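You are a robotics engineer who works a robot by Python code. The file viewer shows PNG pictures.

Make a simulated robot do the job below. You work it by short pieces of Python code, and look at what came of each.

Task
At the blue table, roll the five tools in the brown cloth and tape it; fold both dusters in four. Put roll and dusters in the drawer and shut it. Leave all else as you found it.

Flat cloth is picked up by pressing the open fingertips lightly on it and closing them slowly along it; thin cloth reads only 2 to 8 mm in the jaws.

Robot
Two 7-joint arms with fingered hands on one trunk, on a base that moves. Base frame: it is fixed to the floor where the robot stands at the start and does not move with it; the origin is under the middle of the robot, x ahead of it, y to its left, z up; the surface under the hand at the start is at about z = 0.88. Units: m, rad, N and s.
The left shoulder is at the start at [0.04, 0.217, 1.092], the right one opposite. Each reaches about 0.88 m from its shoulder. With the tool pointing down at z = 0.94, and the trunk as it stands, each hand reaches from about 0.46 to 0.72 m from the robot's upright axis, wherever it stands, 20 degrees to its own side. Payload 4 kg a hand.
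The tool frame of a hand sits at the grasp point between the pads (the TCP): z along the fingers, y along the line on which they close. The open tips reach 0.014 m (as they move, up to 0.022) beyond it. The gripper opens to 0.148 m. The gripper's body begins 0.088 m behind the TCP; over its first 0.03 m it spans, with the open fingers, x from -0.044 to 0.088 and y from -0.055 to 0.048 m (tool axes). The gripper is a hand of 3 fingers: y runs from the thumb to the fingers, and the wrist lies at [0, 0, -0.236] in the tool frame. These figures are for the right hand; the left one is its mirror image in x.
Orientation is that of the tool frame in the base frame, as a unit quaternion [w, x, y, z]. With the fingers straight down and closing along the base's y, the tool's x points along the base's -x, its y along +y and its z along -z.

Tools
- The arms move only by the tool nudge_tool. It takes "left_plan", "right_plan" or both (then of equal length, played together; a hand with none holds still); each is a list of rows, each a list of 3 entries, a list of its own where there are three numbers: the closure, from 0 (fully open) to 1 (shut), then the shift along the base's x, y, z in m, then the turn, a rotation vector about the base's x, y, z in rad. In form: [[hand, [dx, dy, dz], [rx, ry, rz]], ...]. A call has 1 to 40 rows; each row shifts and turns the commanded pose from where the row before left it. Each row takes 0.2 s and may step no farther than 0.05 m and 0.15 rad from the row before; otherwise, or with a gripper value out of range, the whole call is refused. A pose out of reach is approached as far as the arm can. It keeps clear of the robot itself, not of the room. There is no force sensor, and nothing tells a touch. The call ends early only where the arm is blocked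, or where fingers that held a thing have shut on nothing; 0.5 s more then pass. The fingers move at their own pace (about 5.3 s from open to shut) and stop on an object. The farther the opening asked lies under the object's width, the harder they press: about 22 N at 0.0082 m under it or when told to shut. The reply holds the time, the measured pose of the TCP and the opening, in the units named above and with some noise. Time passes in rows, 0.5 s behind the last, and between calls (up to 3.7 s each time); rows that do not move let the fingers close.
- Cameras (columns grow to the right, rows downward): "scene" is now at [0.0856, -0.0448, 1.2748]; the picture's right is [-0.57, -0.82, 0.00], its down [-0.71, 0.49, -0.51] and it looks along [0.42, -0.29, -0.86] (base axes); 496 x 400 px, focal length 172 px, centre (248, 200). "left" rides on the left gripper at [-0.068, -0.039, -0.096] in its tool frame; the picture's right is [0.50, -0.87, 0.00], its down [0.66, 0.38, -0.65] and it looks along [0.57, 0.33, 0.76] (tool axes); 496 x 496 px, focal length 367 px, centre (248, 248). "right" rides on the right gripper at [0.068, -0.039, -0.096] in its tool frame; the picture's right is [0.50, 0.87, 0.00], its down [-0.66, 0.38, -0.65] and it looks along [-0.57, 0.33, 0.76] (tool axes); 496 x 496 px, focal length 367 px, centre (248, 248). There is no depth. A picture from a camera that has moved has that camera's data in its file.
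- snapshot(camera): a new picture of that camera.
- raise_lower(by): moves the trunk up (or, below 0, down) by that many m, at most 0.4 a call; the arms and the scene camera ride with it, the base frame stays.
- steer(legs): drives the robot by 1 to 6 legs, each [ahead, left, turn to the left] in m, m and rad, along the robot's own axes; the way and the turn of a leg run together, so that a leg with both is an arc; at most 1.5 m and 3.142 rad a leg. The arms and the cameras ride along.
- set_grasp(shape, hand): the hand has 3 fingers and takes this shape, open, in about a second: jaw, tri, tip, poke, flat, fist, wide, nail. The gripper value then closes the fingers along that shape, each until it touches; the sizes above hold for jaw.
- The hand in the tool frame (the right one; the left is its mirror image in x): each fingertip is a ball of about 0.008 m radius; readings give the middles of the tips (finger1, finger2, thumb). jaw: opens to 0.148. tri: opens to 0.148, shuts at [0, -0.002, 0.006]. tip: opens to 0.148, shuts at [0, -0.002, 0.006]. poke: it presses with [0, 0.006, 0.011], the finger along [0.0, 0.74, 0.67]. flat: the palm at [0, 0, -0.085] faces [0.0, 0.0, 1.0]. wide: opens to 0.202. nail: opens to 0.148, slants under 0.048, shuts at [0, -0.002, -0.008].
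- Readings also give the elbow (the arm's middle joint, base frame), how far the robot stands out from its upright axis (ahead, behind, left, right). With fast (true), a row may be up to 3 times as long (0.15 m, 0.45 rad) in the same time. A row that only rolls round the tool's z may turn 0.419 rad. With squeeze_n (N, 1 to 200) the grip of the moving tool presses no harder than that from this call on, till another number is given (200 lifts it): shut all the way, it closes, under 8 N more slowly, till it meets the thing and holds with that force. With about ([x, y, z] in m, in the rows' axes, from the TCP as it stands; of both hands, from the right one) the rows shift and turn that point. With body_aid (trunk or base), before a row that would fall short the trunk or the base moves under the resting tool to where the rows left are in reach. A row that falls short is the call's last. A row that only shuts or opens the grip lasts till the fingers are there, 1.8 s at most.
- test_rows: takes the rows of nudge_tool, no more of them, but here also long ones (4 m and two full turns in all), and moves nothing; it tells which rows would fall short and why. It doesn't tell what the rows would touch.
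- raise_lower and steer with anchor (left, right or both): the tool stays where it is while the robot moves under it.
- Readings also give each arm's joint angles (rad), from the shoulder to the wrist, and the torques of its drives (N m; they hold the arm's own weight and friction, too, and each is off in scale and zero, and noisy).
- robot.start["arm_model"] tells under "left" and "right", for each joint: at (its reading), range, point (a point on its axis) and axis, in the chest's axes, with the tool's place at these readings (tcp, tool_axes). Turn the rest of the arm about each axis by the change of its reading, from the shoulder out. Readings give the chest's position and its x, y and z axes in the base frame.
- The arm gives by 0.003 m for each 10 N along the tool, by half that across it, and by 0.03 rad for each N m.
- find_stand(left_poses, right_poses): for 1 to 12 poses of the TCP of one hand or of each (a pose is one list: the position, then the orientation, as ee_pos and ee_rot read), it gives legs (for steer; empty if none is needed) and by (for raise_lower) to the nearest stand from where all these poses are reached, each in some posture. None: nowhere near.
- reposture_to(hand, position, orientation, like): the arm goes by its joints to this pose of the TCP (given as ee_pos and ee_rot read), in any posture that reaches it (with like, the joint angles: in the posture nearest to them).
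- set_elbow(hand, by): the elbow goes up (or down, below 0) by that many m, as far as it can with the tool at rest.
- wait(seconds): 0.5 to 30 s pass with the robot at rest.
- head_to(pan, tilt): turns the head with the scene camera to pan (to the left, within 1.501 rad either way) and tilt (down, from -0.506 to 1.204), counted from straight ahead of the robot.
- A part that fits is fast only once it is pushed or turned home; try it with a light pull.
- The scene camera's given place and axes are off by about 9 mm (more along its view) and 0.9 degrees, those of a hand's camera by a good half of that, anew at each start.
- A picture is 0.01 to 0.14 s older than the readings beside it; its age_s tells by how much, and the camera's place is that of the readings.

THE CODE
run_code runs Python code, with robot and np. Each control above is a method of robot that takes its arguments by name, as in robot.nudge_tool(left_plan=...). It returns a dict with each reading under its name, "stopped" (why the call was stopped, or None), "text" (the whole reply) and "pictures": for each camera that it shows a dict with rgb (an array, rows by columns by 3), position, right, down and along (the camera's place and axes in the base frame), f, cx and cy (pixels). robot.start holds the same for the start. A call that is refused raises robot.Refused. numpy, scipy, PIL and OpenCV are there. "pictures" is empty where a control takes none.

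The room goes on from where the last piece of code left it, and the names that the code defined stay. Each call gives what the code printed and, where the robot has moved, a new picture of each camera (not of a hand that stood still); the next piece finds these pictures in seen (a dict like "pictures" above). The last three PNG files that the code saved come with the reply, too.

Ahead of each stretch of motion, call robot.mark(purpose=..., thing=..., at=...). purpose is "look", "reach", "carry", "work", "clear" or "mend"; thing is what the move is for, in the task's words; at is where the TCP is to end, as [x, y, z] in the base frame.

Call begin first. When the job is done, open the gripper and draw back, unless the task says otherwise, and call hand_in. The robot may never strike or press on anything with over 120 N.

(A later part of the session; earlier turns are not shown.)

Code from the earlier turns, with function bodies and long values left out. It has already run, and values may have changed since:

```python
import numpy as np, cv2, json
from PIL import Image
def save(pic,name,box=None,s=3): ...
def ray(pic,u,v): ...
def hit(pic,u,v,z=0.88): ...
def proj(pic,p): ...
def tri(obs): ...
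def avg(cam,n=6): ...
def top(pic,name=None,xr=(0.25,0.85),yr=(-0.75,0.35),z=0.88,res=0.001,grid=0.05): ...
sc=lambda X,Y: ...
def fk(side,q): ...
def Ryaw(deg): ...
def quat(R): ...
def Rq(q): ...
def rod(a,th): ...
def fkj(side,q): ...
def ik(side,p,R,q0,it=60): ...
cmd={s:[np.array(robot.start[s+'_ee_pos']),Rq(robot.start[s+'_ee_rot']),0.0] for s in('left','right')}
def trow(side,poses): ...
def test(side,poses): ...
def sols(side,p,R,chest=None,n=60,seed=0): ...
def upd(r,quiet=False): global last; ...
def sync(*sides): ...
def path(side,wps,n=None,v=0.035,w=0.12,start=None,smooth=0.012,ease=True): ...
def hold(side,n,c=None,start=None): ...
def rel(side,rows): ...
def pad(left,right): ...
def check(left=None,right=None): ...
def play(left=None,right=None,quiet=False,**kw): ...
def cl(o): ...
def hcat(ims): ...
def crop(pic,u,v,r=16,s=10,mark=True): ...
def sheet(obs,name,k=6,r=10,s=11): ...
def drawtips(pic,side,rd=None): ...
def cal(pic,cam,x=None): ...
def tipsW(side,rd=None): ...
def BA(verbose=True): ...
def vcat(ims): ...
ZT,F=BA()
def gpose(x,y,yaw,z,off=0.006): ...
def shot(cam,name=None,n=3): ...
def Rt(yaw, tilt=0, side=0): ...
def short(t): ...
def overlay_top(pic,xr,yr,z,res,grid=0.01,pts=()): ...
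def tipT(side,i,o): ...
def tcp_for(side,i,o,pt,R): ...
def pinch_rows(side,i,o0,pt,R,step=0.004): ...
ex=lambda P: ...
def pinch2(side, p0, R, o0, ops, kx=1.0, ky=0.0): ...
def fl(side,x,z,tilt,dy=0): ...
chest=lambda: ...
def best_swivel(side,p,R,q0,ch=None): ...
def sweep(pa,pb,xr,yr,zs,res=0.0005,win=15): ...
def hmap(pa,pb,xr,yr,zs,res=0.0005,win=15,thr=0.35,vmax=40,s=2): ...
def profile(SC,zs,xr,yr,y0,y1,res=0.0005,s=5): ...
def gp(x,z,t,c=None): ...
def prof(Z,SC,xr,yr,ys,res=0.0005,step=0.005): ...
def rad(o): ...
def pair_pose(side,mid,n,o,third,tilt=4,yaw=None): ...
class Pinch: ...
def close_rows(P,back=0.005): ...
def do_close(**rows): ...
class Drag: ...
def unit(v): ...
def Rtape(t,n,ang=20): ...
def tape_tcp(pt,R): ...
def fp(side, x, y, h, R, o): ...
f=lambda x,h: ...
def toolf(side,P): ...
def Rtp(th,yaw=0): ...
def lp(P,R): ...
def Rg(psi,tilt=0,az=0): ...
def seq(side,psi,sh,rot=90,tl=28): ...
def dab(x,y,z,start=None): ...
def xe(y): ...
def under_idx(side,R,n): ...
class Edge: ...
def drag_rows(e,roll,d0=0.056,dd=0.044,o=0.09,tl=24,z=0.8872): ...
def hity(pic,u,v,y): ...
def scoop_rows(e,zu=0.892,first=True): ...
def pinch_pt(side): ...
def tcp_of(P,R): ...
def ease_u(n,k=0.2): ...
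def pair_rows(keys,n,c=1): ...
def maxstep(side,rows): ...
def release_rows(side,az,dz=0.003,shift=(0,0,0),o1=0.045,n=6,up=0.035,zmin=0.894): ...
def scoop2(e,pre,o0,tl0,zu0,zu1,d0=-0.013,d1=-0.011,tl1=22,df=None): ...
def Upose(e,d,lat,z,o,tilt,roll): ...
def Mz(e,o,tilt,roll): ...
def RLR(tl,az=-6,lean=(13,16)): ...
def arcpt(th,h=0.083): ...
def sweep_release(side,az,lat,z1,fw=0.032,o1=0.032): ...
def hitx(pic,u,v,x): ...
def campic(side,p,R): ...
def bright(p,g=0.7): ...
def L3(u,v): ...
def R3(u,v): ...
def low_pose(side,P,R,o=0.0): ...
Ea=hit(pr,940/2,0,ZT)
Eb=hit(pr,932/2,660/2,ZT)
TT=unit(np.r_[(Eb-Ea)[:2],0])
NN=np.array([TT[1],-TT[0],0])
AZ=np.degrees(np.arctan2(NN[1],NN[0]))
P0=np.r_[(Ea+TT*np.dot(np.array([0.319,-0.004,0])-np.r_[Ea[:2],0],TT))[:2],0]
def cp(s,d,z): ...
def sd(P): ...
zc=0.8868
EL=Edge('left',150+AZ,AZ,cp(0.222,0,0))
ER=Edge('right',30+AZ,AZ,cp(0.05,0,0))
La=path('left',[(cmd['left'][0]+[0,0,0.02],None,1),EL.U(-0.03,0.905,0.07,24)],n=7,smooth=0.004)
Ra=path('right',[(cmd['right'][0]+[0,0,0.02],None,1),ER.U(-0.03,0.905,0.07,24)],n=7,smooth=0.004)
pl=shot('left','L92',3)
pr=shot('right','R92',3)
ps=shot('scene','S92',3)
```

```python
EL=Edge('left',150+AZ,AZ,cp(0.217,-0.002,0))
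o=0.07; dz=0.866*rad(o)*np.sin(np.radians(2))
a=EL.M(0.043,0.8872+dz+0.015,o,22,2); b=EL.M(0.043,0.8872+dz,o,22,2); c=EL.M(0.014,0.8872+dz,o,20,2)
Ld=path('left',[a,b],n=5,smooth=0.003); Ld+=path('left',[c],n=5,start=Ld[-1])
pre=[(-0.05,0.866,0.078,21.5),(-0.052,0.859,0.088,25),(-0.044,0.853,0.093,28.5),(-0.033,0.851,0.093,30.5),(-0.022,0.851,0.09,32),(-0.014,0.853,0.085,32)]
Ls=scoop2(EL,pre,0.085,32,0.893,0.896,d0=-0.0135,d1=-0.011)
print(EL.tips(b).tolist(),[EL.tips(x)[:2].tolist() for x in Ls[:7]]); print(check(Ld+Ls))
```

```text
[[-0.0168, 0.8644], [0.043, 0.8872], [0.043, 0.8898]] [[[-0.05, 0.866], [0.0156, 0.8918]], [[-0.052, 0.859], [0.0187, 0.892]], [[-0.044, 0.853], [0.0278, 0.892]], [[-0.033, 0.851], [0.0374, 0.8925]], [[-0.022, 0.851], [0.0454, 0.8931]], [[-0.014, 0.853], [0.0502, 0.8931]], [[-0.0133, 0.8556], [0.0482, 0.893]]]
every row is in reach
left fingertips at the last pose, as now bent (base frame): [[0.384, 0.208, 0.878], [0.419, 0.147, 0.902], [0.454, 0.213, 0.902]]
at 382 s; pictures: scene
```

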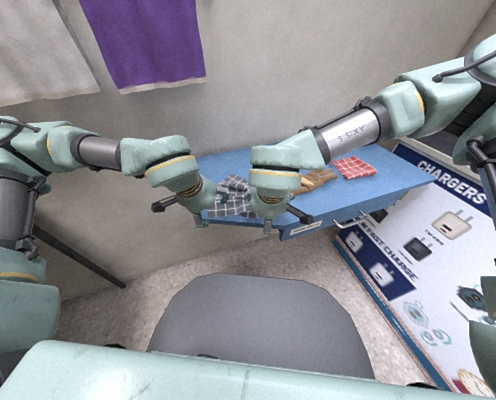

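```python
robot.mark(purpose='reach',thing='grey duster',at=[float(x) for x in Ls[-1][0]])
r=play(Ld)
pl=shot('left','L93',2); pr=shot('right','R93',2)
Image.fromarray(hcat([cv2.resize(bright(p),None,fx=1.7,fy=1.7) for p in (pl,pr)])).save('b.png')
```

```text
t=384.5 stopped: None | base [-0.0225, 0.2424, -0.468] chest [-0.0166, 0.24, 1.0918]
  left [0.4132 0.1916 0.8879] err mm [ 0.5 -0.4  1.1] rot [-0.5 -0.5  0.1] open 0.0706 q [ 1.7   0.68 -1.65  2.43 -2.49  1.94  2.16]
     tips [[0.379, 0.2095, 0.8674], [0.4168, 0.1485, 0.8897], [0.451, 0.2141, 0.8912]] tau [15.75, -0.92, 2.97, -0.73, 0.8, 0.15, -0.16]
  right [0.349  0.0376 0.9283] err mm [-1.4  1.6  0.3] rot [-0.3  0.1  0. ] open 0.0691 q [ 2.03  0.22 -1.86  2.21 -2.19  1.6   2.58]
     tips [[0.3167, 0.0546, 0.9057], [0.3859, 0.06, 0.9308], [0.3516, -0.0053, 0.9321]] tau [15.77, 1.28, 6.56, -2.26, -0.33, 0.05, 0.01]
at 385 s; pictures: scene, left, b.png
```

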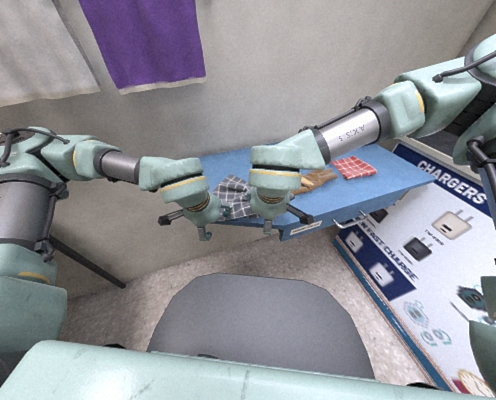

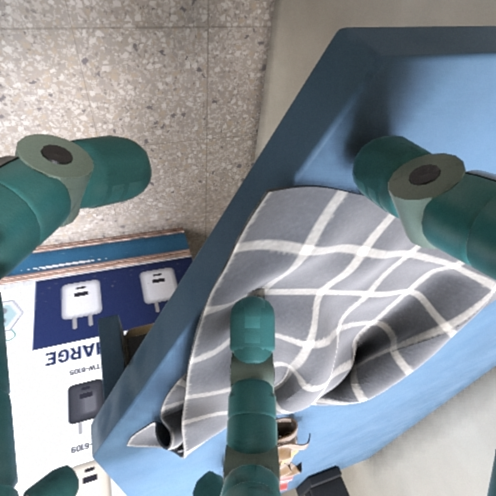

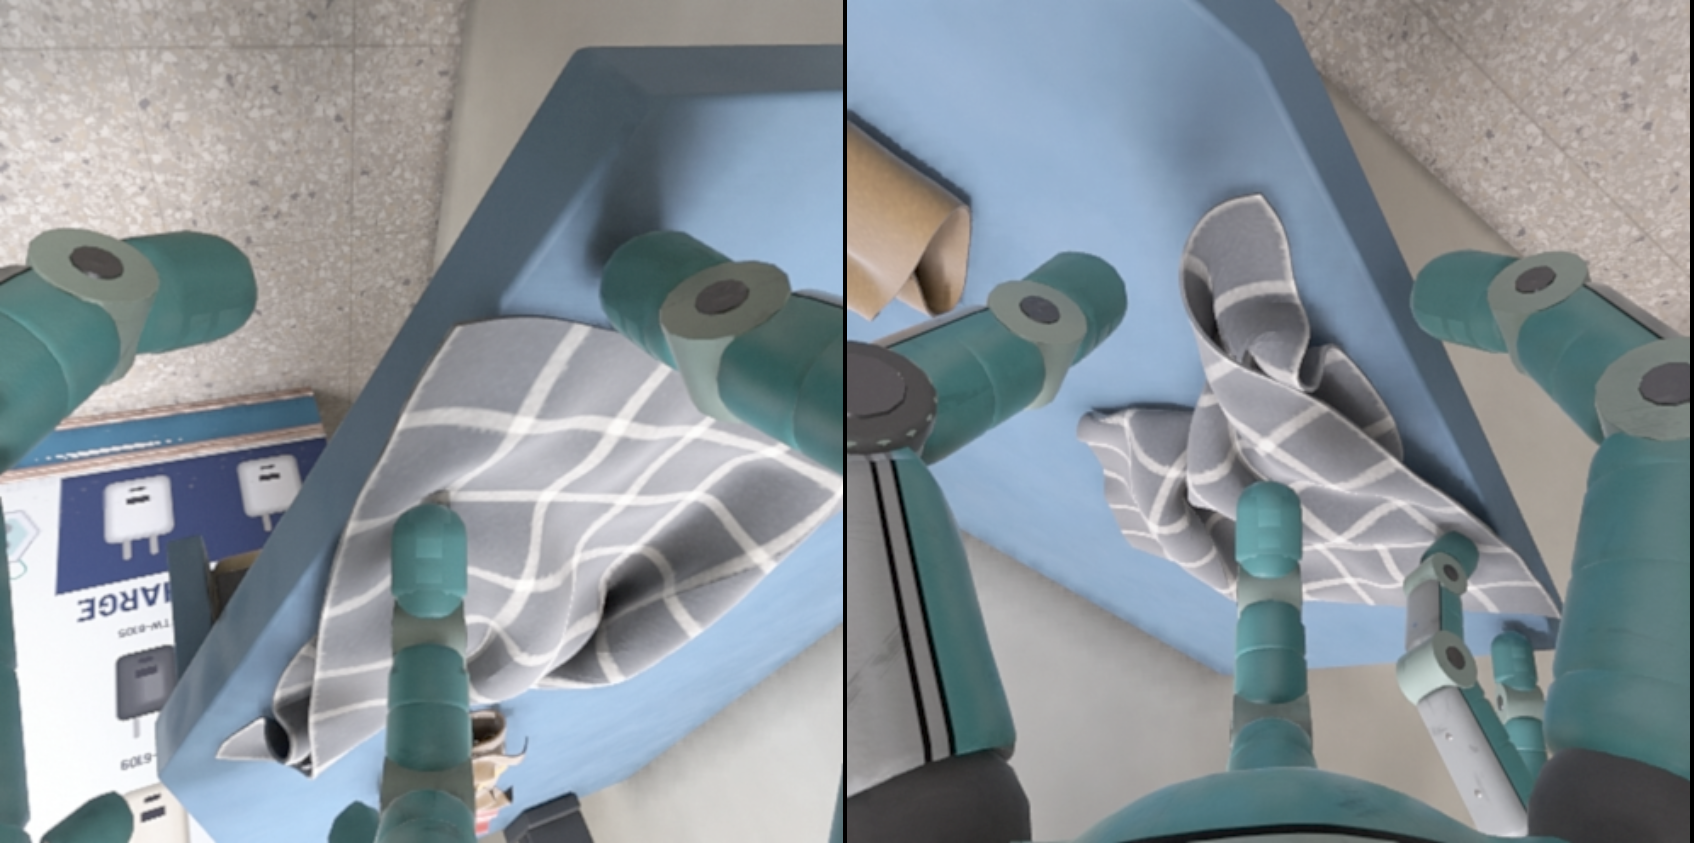

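```python
for nm,(u,v) in dict(C4=(455,326),l7=(398,422),l6=(345,530),s1=(578,326),x=(522,420)).items():
    print(nm,[sd(hit(pl,u/1.7,v/1.7,z)) for z in (0.878,0.882,0.886)])
print(tri([(pl,455/1.7,326/1.7),(pr,(1560-847)/1.7,615/1.7)])); print(sd(tri([(pl,398/1.7,422/1.7),(pr,(1533-847)/1.7,577/1.7)])[0]),sd(tri([(pl,578/1.7,326/1.7),(pr,(1492-847)/1.7,610/1.7)])[0]))
print(sd(hit(pl,497/1.7,308/1.7,ZT)),sd(hit(pl,643/1.7,97/1.7,ZT)),[sd(t) for t in tipsW('left')])
```

```text
C4 [array([ 0.2299, -0.0072,  0.878 ]), array([ 0.2322, -0.0106,  0.882 ]), array([ 0.2345, -0.0139,  0.886 ])]
l7 [array([ 0.2035, -0.0053,  0.878 ]), array([ 0.207 , -0.0087,  0.882 ]), array([ 0.2105, -0.0121,  0.886 ])]
l6 [array([0.1644, 0.0007, 0.878 ]), array([ 0.1698, -0.003 ,  0.882 ]), array([ 0.1752, -0.0067,  0.886 ])]
s1 [array([0.2379, 0.0204, 0.878 ]), array([0.2398, 0.0158, 0.882 ]), array([0.2417, 0.0111, 0.886 ])]
x [array([0.2104, 0.0263, 0.878 ]), array([0.2136, 0.0214, 0.882 ]), array([0.2168, 0.0165, 0.886 ])]
(array([0.4199, 0.2045, 0.8808]), [[-0.1, -0.1], [-0.1, 0.0]])
[ 0.2046 -0.006   0.8794] [0.2381 0.0198 0.8784]
[ 0.2368 -0.0024  0.8794] [ 0.2776 -0.0032  0.8794] [array([ 0.217 , -0.0482,  0.8674]), array([0.1804, 0.0136, 0.8897]), array([0.2544, 0.0134, 0.8912])]
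at 385 s; pictures: none, as the robot has not moved
```

```python
E2=Edge('left',150+AZ,AZ,cp(0.243,-0.002,0))
up=EL.M(0.018,0.897,o,20,2); a=E2.M(0.036,0.897,o,20,2); b=E2.M(0.036,0.8866+dz,o,20,2); c=E2.M(0.014,0.8866+dz,o,20,2)
Ld=path('left',[up,a,b],n=6,smooth=0.002); Ld+=hold('left',1,start=b); Ld+=path('left',[c],n=5,start=Ld[-1])
robot.mark(purpose='mend',thing='grey duster',at=[float(x) for x in c[0]])
r=play(Ld)
pl=shot('left','L94',2); pr=shot('right','R94',2)
Image.fromarray(hcat([cv2.resize(bright(p),None,fx=1.7,fy=1.7) for p in (pl,pr)])).save('b.png')
```

```text
t=387.6 stopped: None | base [-0.0225, 0.2424, -0.468] chest [-0.0166, 0.2402, 1.0922]
  left [0.4258 0.2146 0.8883] err mm [ 1.1 -0.4  2.1] rot [-0.6 -0.3  0.2] open 0.0706 q [ 1.71  0.77 -1.67  2.45 -2.47  1.89  2.11]
     tips [[0.3915, 0.2325, 0.8679], [0.4282, 0.1696, 0.8897], [0.4635, 0.2371, 0.8914]] tau [14.1, -1.05, 2.17, -0.19, 1.05, 0.19, -0.25]
  right [0.3491 0.0378 0.9283] err mm [-1.3  1.8  0.3] rot [-0.3  0.1  0. ] open 0.0691 q [ 2.02  0.22 -1.86  2.21 -2.19  1.6   2.58]
     tips [[0.3168, 0.0548, 0.9057], [0.386, 0.0602, 0.9308], [0.3517, -0.0051, 0.9321]] tau [15.69, 1.19, 6.52, -2.26, -0.34, 0.04, 0.03]
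at 388 s; pictures: scene, left, b.png
```

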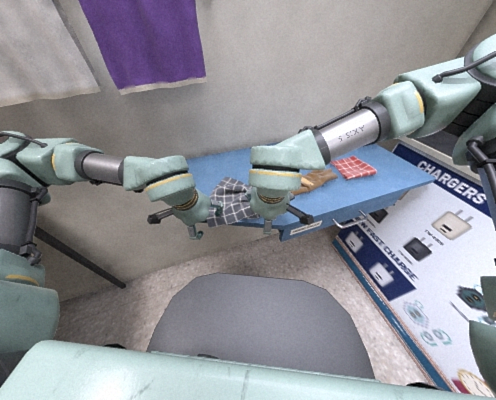

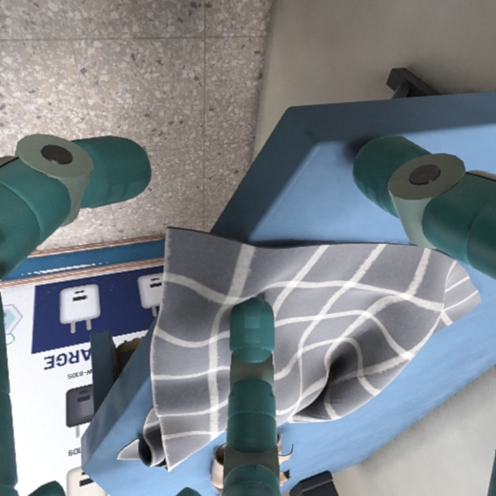

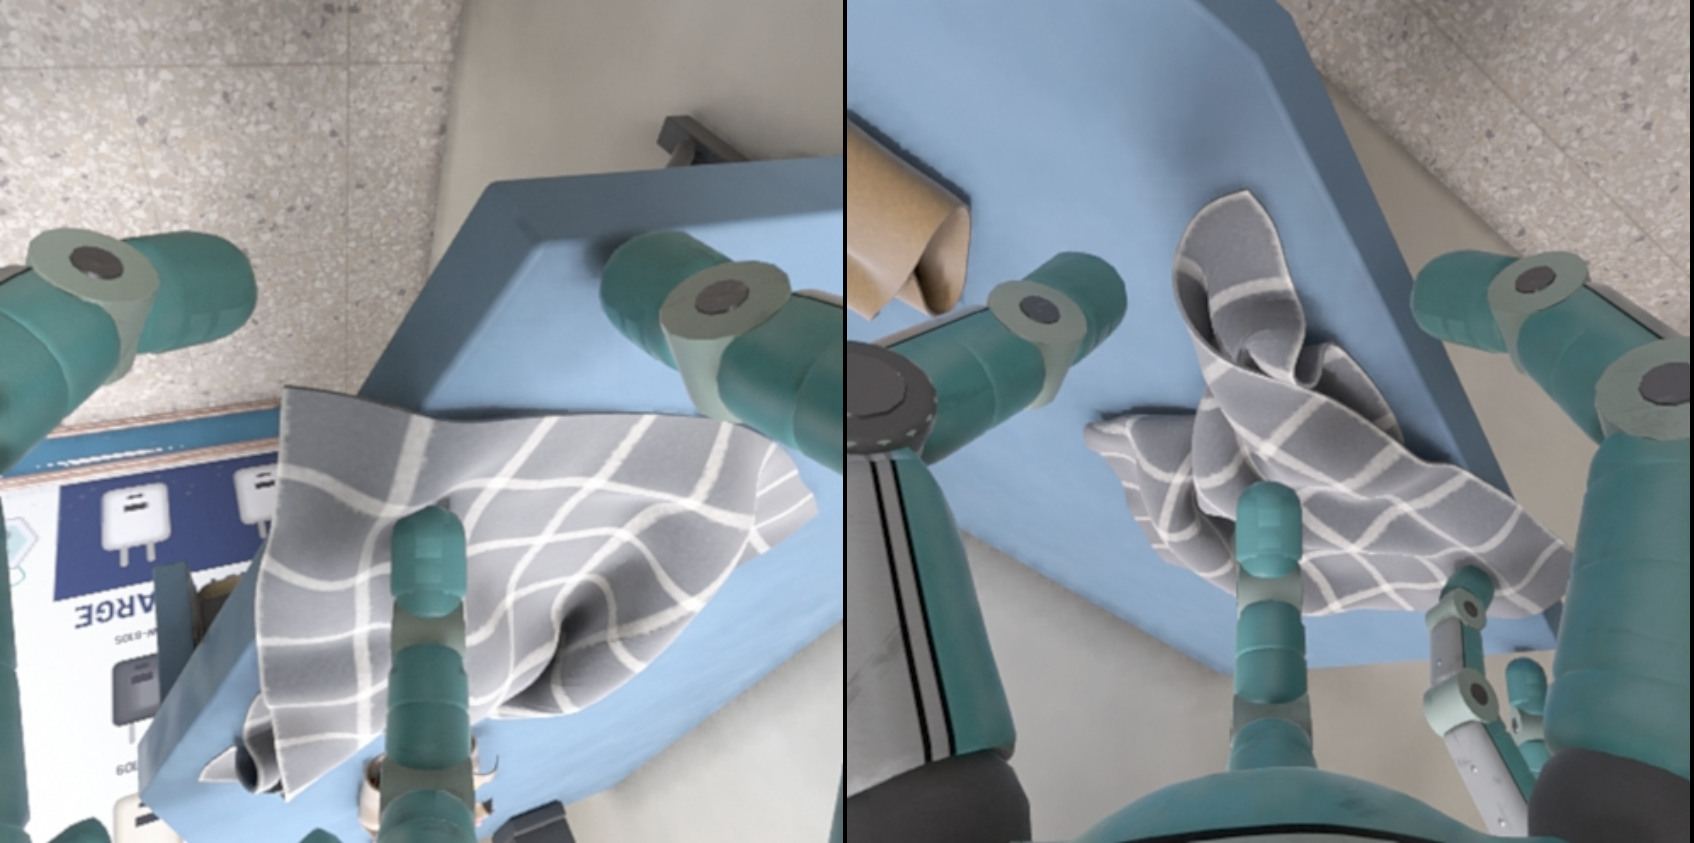

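```python
for nm,(u,v) in dict(C4=(285,386),l7=(280,470),s1=(422,417),x=(396,505)).items():
    print(nm,[sd(hit(pl,u/1.7,v/1.7,z)) for z in (0.862,0.868,0.874,0.882)])
EL=Edge('left',150+AZ,AZ,cp(0.212,-0.002,0))
pre=[(-0.048,0.021,0.867,0.078,21.5),(-0.052,0.012,0.858,0.09,25.5),(-0.046,0.005,0.851,0.096,29),(-0.034,0,0.848,0.096,32),(-0.022,0,0.848,0.095,33),(-0.014,0,0.85,0.09,33)]
Ls=[Upose(EL,d,l_,z_,o_,t_,0) for d,l_,z_,o_,t_ in pre]+scoop2(EL,[],0.09,33,0.8935,0.897,d0=-0.0135,d1=-0.011)
print(maxstep('left',Ls),check(Ls).split('\n')[0])
```

```text
C4 [array([ 0.2201, -0.0235,  0.862 ]), array([ 0.2251, -0.0267,  0.868 ]), array([ 0.2301, -0.0298,  0.874 ]), array([ 0.2368, -0.034 ,  0.882 ])]
l7 [array([ 0.1923, -0.0137,  0.862 ]), array([ 0.1989, -0.0174,  0.868 ]), array([ 0.2056, -0.0212,  0.874 ]), array([ 0.2145, -0.0261,  0.882 ])]
s1 [array([0.218 , 0.0154, 0.862 ]), array([0.2232, 0.0099, 0.868 ]), array([0.2283, 0.0044, 0.874 ]), array([ 0.2351, -0.0028,  0.882 ])]
x [array([0.1817, 0.0278, 0.862 ]), array([0.189 , 0.0216, 0.868 ]), array([0.1963, 0.0154, 0.874 ]), array([0.206 , 0.0072, 0.882 ])]
(np.float64(0.011), np.float64(0.07)) every row is in reach
at 388 s; pictures: scene
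```

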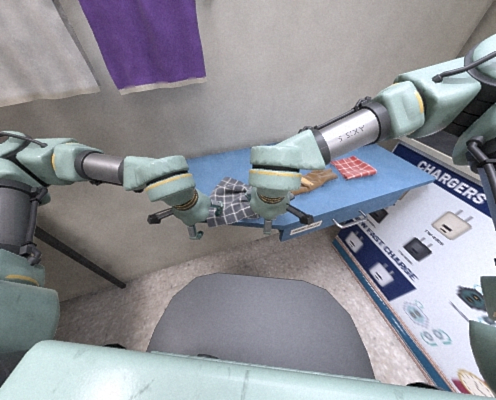

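```python
robot.mark(purpose='reach',thing='grey duster',at=[float(x) for x in Ls[-1][0]])
r=play(Ls,squeeze_n=15)
pl=shot('left','L95',2)
Rl=Rg(150+AZ,16,AZ); pu=tcp_of(cp(0.215,0.005,0.975),Rl)
robot.mark(purpose='work',thing='grey duster',at=[float(x) for x in pu])
r=play(path('left',[(pu,Rl,1)],n=6))
pl2=shot('left','L96',2); pr=shot('right','R96',3); ps=shot('scene','S96',3)
Image.fromarray(hcat([cv2.resize(bright(p),None,fx=1.7,fy=1.7) for p in (pl,pl2)])).save('a.png'); pl=pl2
save(bright(pr),'b.png',None,2); save(bright(ps),'c.png',(170,110,330,260),6)
```

```text
t=393.2 stopped: None | base [-0.0226, 0.2424, -0.468] chest [-0.0165, 0.2402, 1.0929]
  left [0.4142 0.1853 0.9008] err mm [-0.3  0.  -0.4] rot [-0.3 -0.  -0. ] open 0.0 q [ 1.72  0.69 -1.63  2.44 -2.47  1.91  2.17]
     tips [[0.4099, 0.1867, 0.892], [0.4171, 0.1768, 0.8957], [0.4226, 0.188, 0.8962]] tau [17.17, -0.8, 4.15, -2.24, -0.41, -0.03, -0.12]
  right [0.3491 0.0378 0.9283] err mm [-1.3  1.8  0.3] rot [-0.3  0.1  0. ] open 0.0691 q [ 2.02  0.22 -1.86  2.21 -2.19  1.6   2.58]
     tips [[0.3168, 0.0548, 0.9057], [0.386, 0.0602, 0.9308], [0.3517, -0.0051, 0.9321]] tau [15.84, 1.29, 6.49, -2.3, -0.33, 0.04, 0.01]
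t=395.0 stopped: None | base [-0.0226, 0.2424, -0.468] chest [-0.0165, 0.2402, 1.0929]
  left [0.4236 0.184  0.9817] err mm [ 0.1  0.  -0. ] rot [-0.   0.2  0. ] open 0.0 q [ 1.87  0.69 -1.5   2.25 -2.16  1.98  1.94]
     tips [[0.4199, 0.1864, 0.9728], [0.426, 0.1758, 0.9759], [0.432, 0.1879, 0.9769]] tau [18.62, -2.78, 4.3, -2.52, -0.32, 0.0, 0.03]
  right [0.3492 0.0378 0.9283] err mm [-1.2  1.8  0.3] rot [-0.3  0.1  0. ] open 0.0691 q [ 2.02  0.22 -1.86  2.21 -2.19  1.6   2.58]
     tips [[0.3169, 0.0548, 0.9057], [0.3861, 0.0602, 0.9308], [0.3518, -0.0051, 0.9321]] tau [15.65, 1.36, 6.53, -2.29, -0.31, 0.05, 0.01]
at 395 s; pictures: scene, left, a.png, b.png, c.png
```

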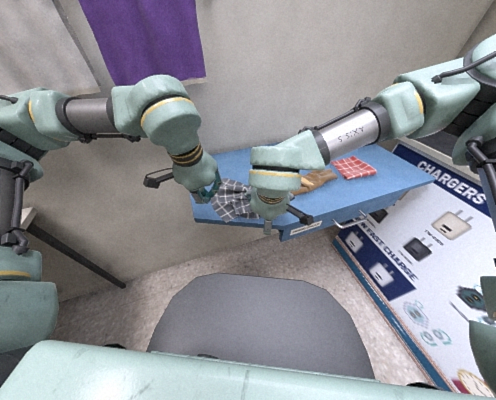

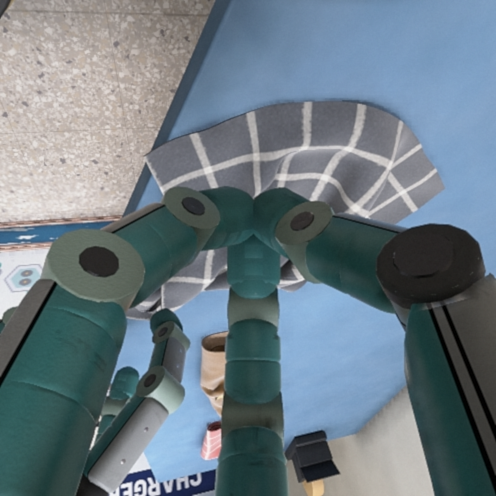

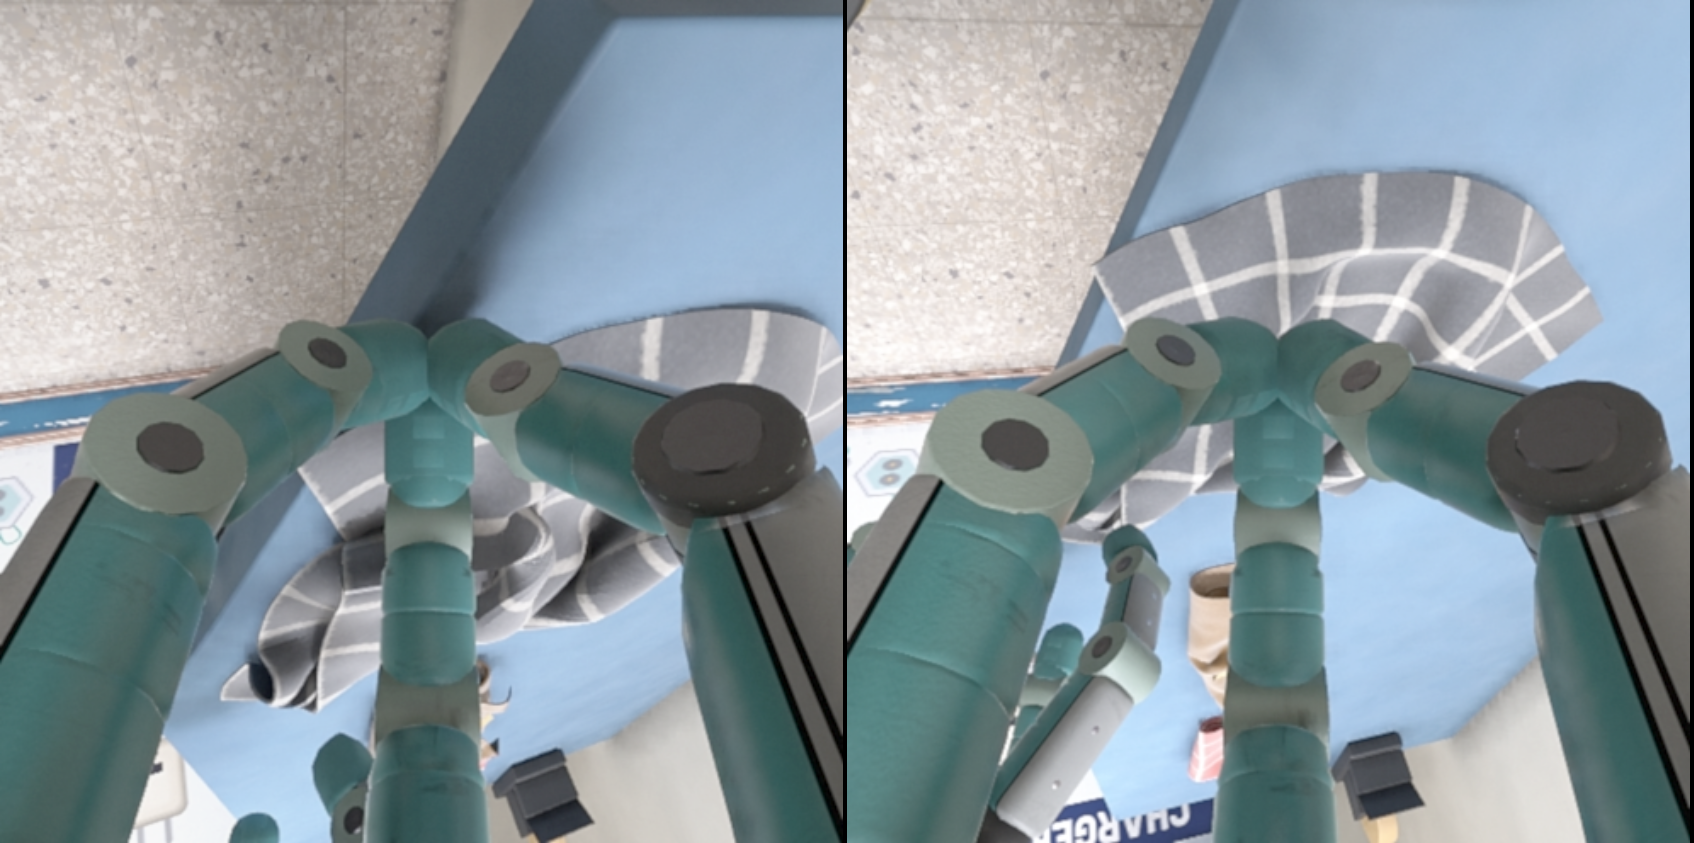

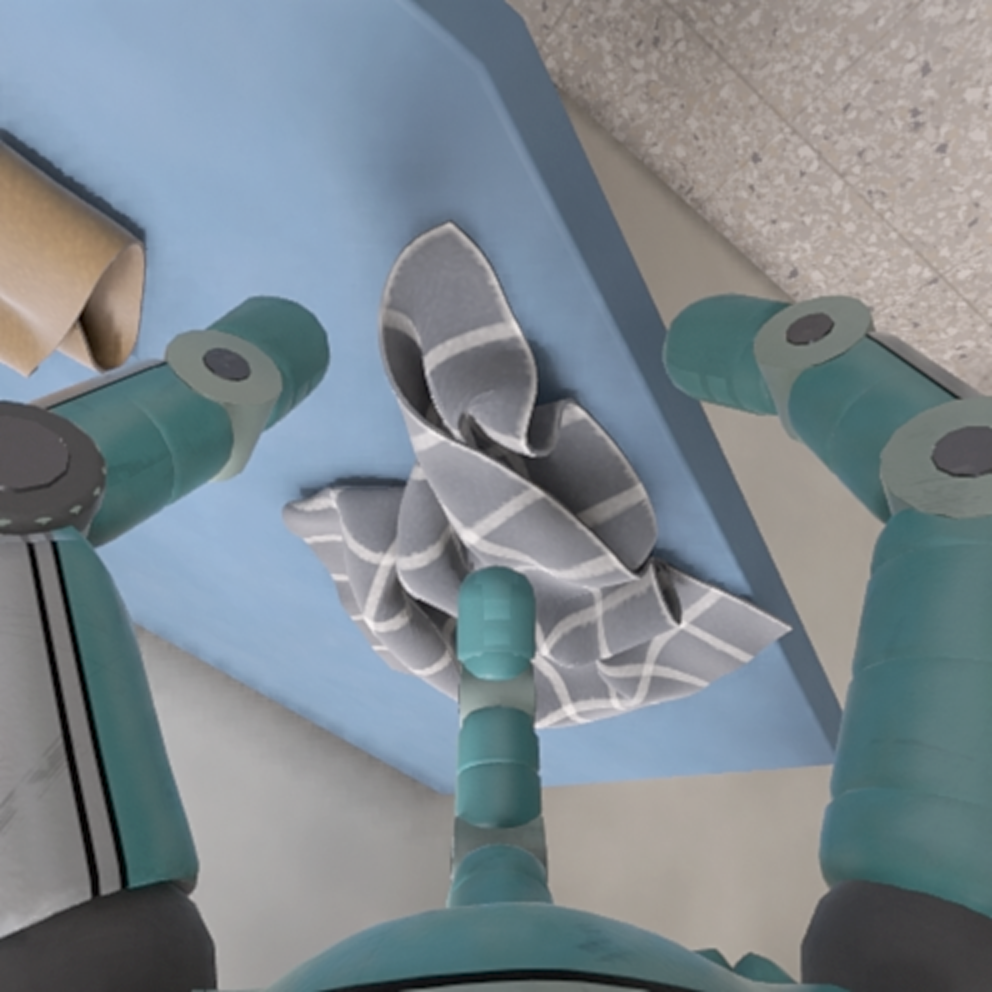

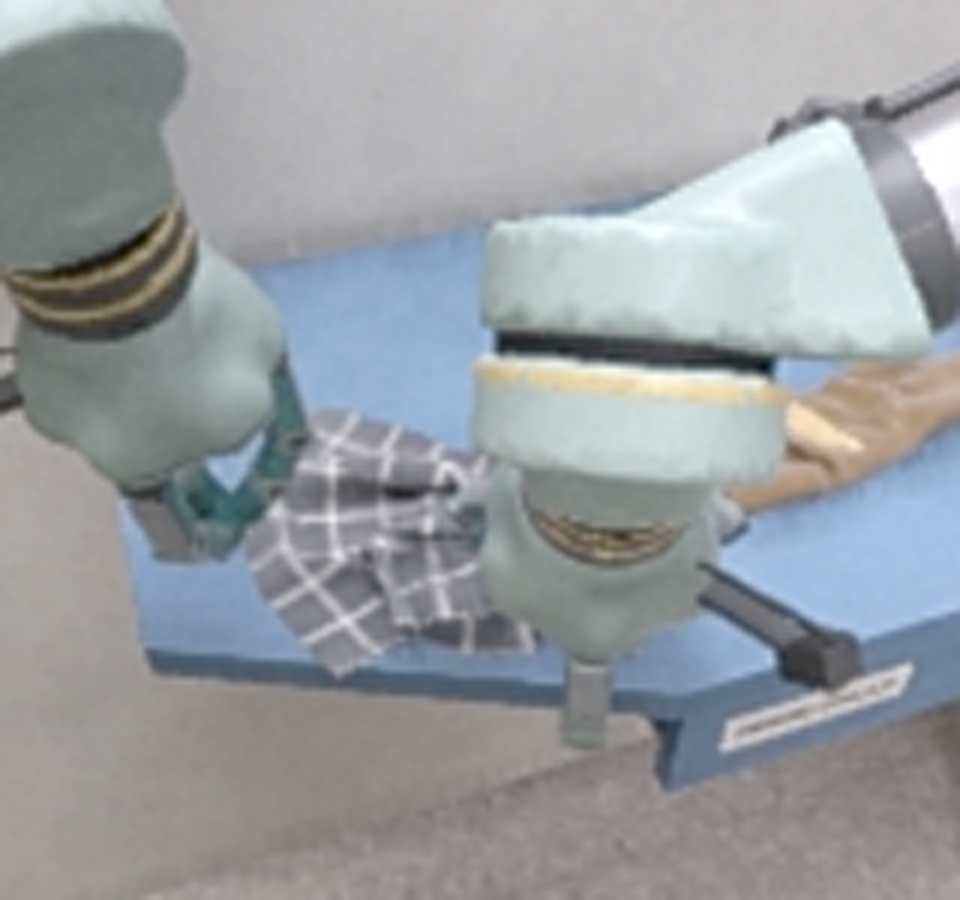

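```python
C=tri([(pl,(1095-847)/1.7,264/1.7),(pr,792/2,628/2)]); print(sd(C[0]),C[1])
for nm,(u,v) in dict(s1=(1175,228),s2=(1272,192),l7=(1117,311),x=(1200,290),x2=(1282,268)).items(): print(nm,sd(hit(pl,(u-847)/1.7,v/1.7,ZT+0.003)))
def topsd(pic,sr,dr,z=ZT+0.003,res=0.0005,grid=0.02):
    ds=np.arange(dr[1],dr[0],-res); ss=np.arange(sr[1],sr[0],-res); D,S=np.meshgrid(ds,ss,indexing='ij')
    Pn=P0+S[...,None]*TT+D[...,None]*NN+np.array([0,0,z]); uv=proj(pic,Pn).astype(np.float32); uv[(Pn-np.array(pic['position']))@np.array(pic['along'])<=0]=-10
    im=np.ascontiguousarray(bright(cv2.remap(pic['rgb'],uv[...,0]-0.5,uv[...,1]-0.5,cv2.INTER_CUBIC))); ov=im.copy()
    gd=np.arange(np.ceil(dr[0]/grid)*grid,dr[1],grid); gs=np.arange(np.ceil(sr[0]/grid)*grid,sr[1],grid)
    for x in gd: cv2.line(ov,(0,int(round((dr[1]-x)/res))),(im.shape[1],int(round((dr[1]-x)/res))),(255,255,255),1)
    for y in gs: cv2.line(ov,(int(round((sr[1]-y)/res)),0),(int(round((sr[1]-y)/res)),im.shape[0]),(255,255,255),1)
    im=cv2.addWeighted(ov,0.3,im,0.7,0)
    for x in gd: cv2.putText(im,'%.2f'%x,(2,int(round((dr[1]-x)/res))-2),0,0.4,(255,255,0),1)
    for y in gs: cv2.putText(im,'%.2f'%y,(int(round((sr[1]-y)/res))+1,12),0,0.37,(255,255,0),1)
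    return im
Image.fromarray(hcat([topsd(p,(0,0.28),(-0.04,0.24)) for p in (pl,pr,ps)])).save('a.png')
```

```text
[ 0.1722 -0.0102  0.8812] [[1.2, 0.8], [1.3, -0.2]]
s1 [0.1945 0.0069 0.8824]
s2 [0.2176 0.0296 0.8824]
l7 [0.1583 0.0016 0.8824]
x [0.1764 0.0246 0.8824]
x2 [0.195  0.0474 0.8824]
at 395 s; pictures: a.png
```

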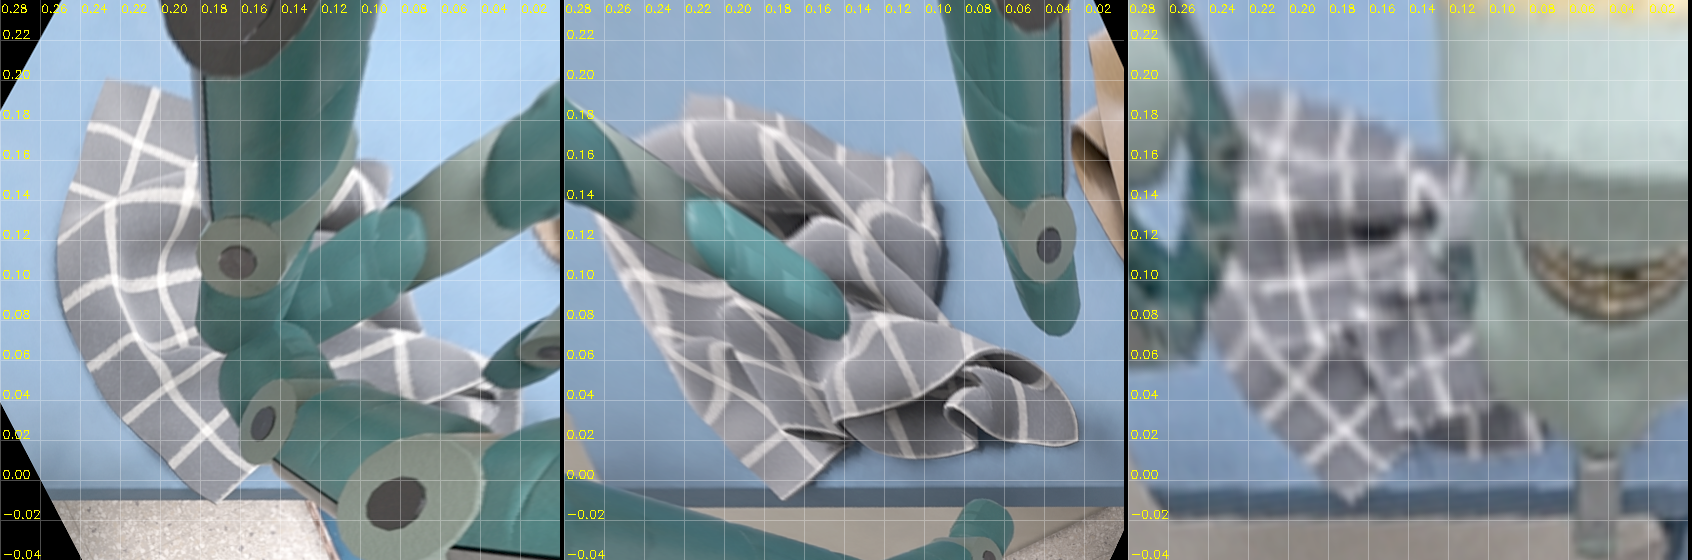

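```python
EL=Edge('left',150+AZ,AZ,cp(0.222,-0.002,0)); Rd=EL.R(22,-9)
Ld=path('left',[low_pose('left',cp(0.181,0.029,0.905),Rd),low_pose('left',cp(0.181,0.029,0.8868),Rd)],n=7,smooth=0.004)
Ld+=hold('left',1,start=Ld[-1]); Ld+=path('left',[low_pose('left',cp(0.222,0.003,0.8868),Rd)],n=7,start=Ld[-1])
up=(Ld[-1][0]+[0,0,0.018],Rd,1); Ld+=path('left',[up],n=2,start=Ld[-1]); Ld+=path('left',[EL.U(-0.048,0.885,0.085,24)],n=8,start=Ld[-1])
print(maxstep('left',Ld),check(Ld).split('\n')[0])
robot.mark(purpose='mend',thing='grey duster',at=[float(x) for x in cp(0.222,0.003,0.89)])
r=play(Ld)
pl=shot('left','L97',2); pr=shot('right','R97',2)
Image.fromarray(hcat([cv2.resize(bright(p),None,fx=1.7,fy=1.7) for p in (pl,pr)])).save('b.png')
```

```text
(np.float64(0.018), np.float64(0.041)) every row is in reach
t=400.3 stopped: None | base [-0.0226, 0.2424, -0.468] chest [-0.0166, 0.2402, 1.0911]
  left [0.4181 0.1952 0.9111] err mm [-0.3  0.7  0.1] rot [-0.1 -0.1 -0.2] open 0.085 q [ 1.74  0.73 -1.61  2.47 -2.48  1.93  2.15]
     tips [[0.3797, 0.2156, 0.8851], [0.4208, 0.1442, 0.916], [0.461, 0.2212, 0.9159]] tau [17.26, -1.64, 3.58, -2.2, -0.4, -0.12, -0.02]
  right [0.3491 0.0377 0.9283] err mm [-1.3  1.7  0.3] rot [-0.3  0.1  0. ] open 0.0691 q [ 2.03  0.22 -1.85  2.21 -2.18  1.6   2.58]
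     tips [[0.3168, 0.0547, 0.9057], [0.386, 0.0601, 0.9308], [0.3517, -0.0052, 0.9321]] tau [15.64, 1.38, 6.49, -2.3, -0.34, 0.03, 0.01]
at 400 s; pictures: scene, left, b.png
```

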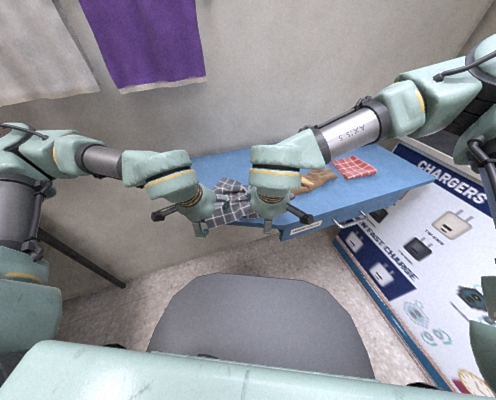

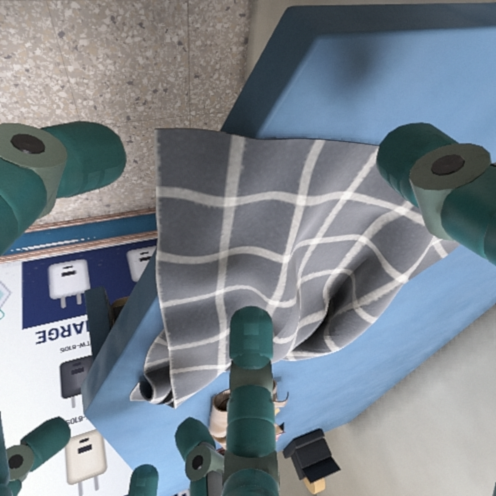

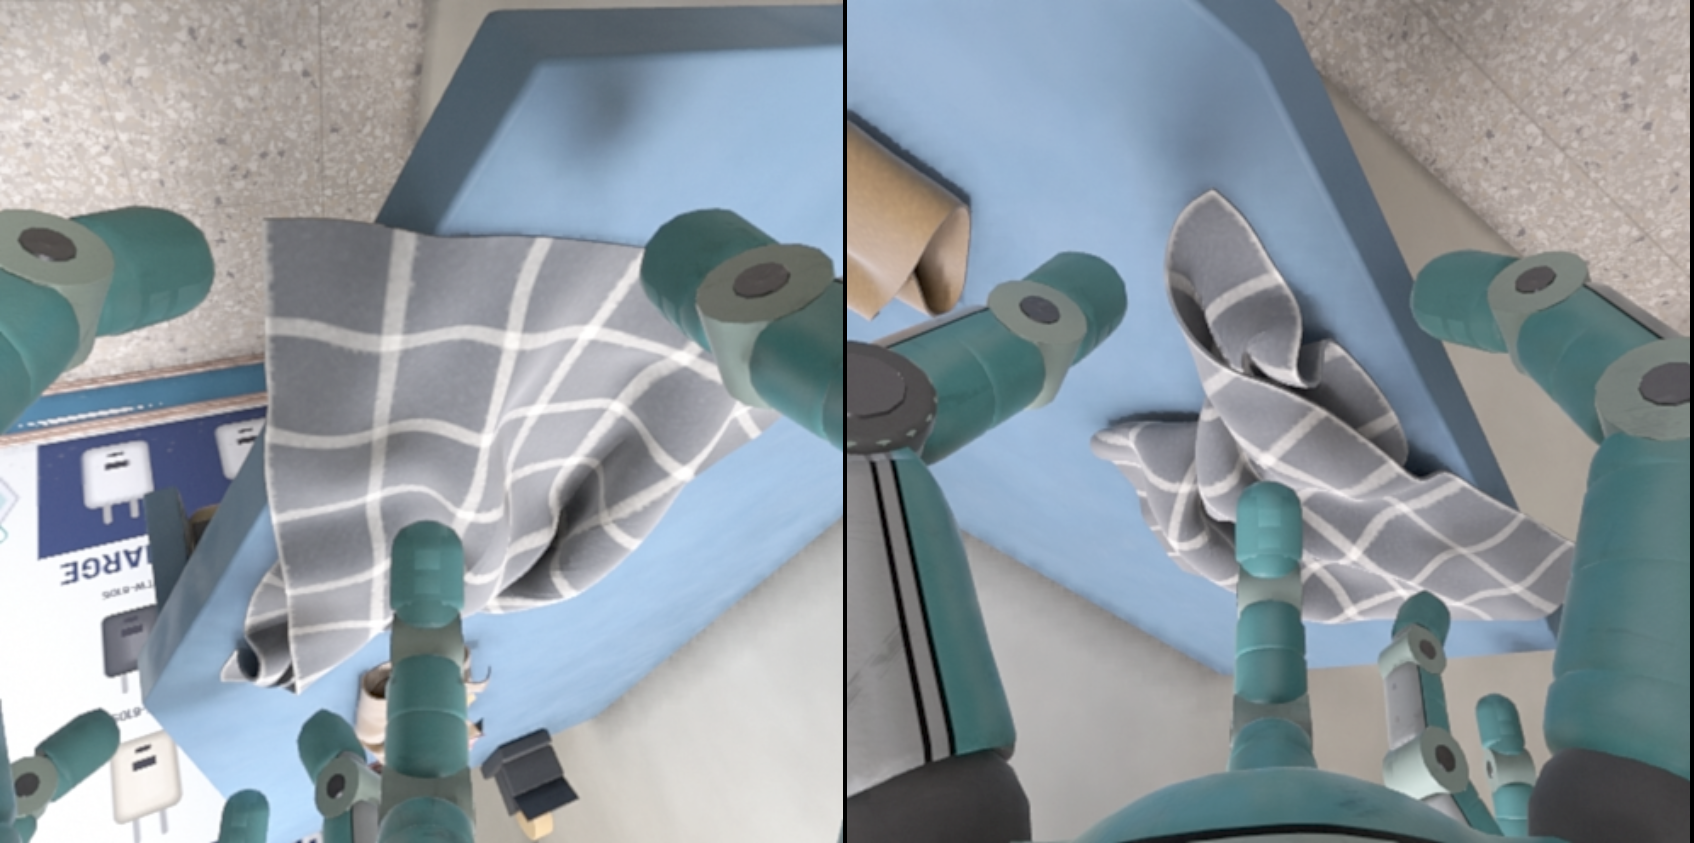

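```python
for nm,(u,v) in dict(C4=(267,217),l7=(267,326),l6=(268,440),s1=(404,232),s2=(542,239),x=(392,342),x6=(380,428)).items():
    print(nm,[sd(hit(pl,u/1.7,v/1.7,z)).tolist() for z in (0.862,0.868,0.875,0.882)])
for nm,a,b in [('l7',(267,326),(1572,545)),('l6',(268,440),(1522,514)),('s1',(404,232),(1543,613)),('x',(392,342),(1523,587))]:
    p,e=tri([(pl,a[0]/1.7,a[1]/1.7),(pr,(b[0]-847)/1.7,b[1]/1.7)]); print(nm,sd(p),e)
```

```text
C4 [[0.225, -0.0293, 0.862], [0.2282, -0.0318, 0.868], [0.2318, -0.0347, 0.875], [0.2355, -0.0377, 0.882]]
l7 [[0.1969, -0.0186, 0.862], [0.2015, -0.0216, 0.868], [0.2068, -0.0252, 0.875], [0.2121, -0.0288, 0.882]]
l6 [[0.1551, -0.0023, 0.862], [0.1618, -0.0062, 0.868], [0.1696, -0.0108, 0.875], [0.1774, -0.0153, 0.882]]
s1 [[0.2315, 0.0024, 0.862], [0.2343, -0.0017, 0.868], [0.2376, -0.0065, 0.875], [0.2408, -0.0114, 0.882]]
s2 [[0.2418, 0.041, 0.862], [0.2441, 0.0349, 0.868], [0.2467, 0.0278, 0.875], [0.2494, 0.0207, 0.882]]
x [[0.1995, 0.0173, 0.862], [0.204, 0.0124, 0.868], [0.2091, 0.0067, 0.875], [0.2143, 0.001, 0.882]]
x6 [[0.1648, 0.0325, 0.862], [0.171, 0.0268, 0.868], [0.1783, 0.0202, 0.875], [0.1855, 0.0136, 0.882]]
l7 [ 0.2005 -0.0202  0.8671] [[1.9, 0.8], [1.3, -0.5]]
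l6 [ 0.1694 -0.0104  0.8749] [[0.6, 0.3], [0.5, -0.2]]
s1 [ 0.2375 -0.0039  0.8762] [[6.9, 4.0], [3.7, -1.8]]
x [0.2134 0.001  0.8803] [[-2.5, -1.3], [-1.5, 0.8]]
at 400 s; pictures: none, as the robot has not moved
```

```python
EL=Edge('left',150+AZ,AZ,cp(0.214,-0.002,0))
pre=[(-0.049,0.005,0.874,0.092,25),(-0.05,0.002,0.863,0.1,27),(-0.048,0,0.853,0.104,31),(-0.039,0,0.847,0.104,35),(-0.029,0,0.846,0.104,36),(-0.02,0,0.846,0.104,36),(-0.0135,0,0.848,0.1,36)]
Ls=[Upose(EL,d,l_,z_,o_,t_,0) for d,l_,z_,o_,t_ in pre]+scoop2(EL,[],0.1,36,0.899,0.902,d0=-0.0135,d1=-0.011,tl1=25)
print(maxstep('left',Ls),check(Ls).split('\n')[0],len(Ls))
robot.mark(purpose='reach',thing='grey duster',at=[float(x) for x in Ls[-1][0]])
r=play(Ls[:19])
pl=shot('left','L98',2); pr=shot('right','R98',2)
Image.fromarray(hcat([cv2.resize(bright(p),None,fx=1.7,fy=1.7) for p in (pl,pr)])).save('b.png')
```

```text
(np.float64(0.009), np.float64(0.07)) left hand would fall short: row 4 (row 4: joint 4 at its end (1 is at the shoulder); short by 0.004 m and 0.052 rad; another posture of the arm reaches the last pose; with body_aid the robot looks for a place from which the rows are in reach) 28
t=401.6 stopped: None | base [-0.0226, 0.2424, -0.468] chest [-0.0166, 0.2401, 1.0911]
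  left [0.421  0.1843 0.8909] err mm [-6.5  3.5 -8.3] rot [-0.7 -1.3 -0.2] open 0.1022 q [ 1.7   0.69 -1.69  2.52 -2.69  1.95  2.24]
     tips [[0.3776, 0.2067, 0.8553], [0.4226, 0.1249, 0.9005], [0.4713, 0.2177, 0.9006]] tau [17.02, -0.94, 3.83, -1.54, -0.63, -0.14, -0.15]
  right [0.3491 0.0377 0.9283] err mm [-1.3  1.7  0.3] rot [-0.3  0.1  0. ] open 0.0691 q [ 2.03  0.22 -1.85  2.21 -2.18  1.6   2.58]
     tips [[0.3168, 0.0547, 0.9057], [0.386, 0.0601, 0.9308], [0.3517, -0.0052, 0.9321]] tau [15.63, 1.34, 6.48, -2.28, -0.33, 0.04, 0.01]
at 402 s; pictures: scene, left, b.png
```

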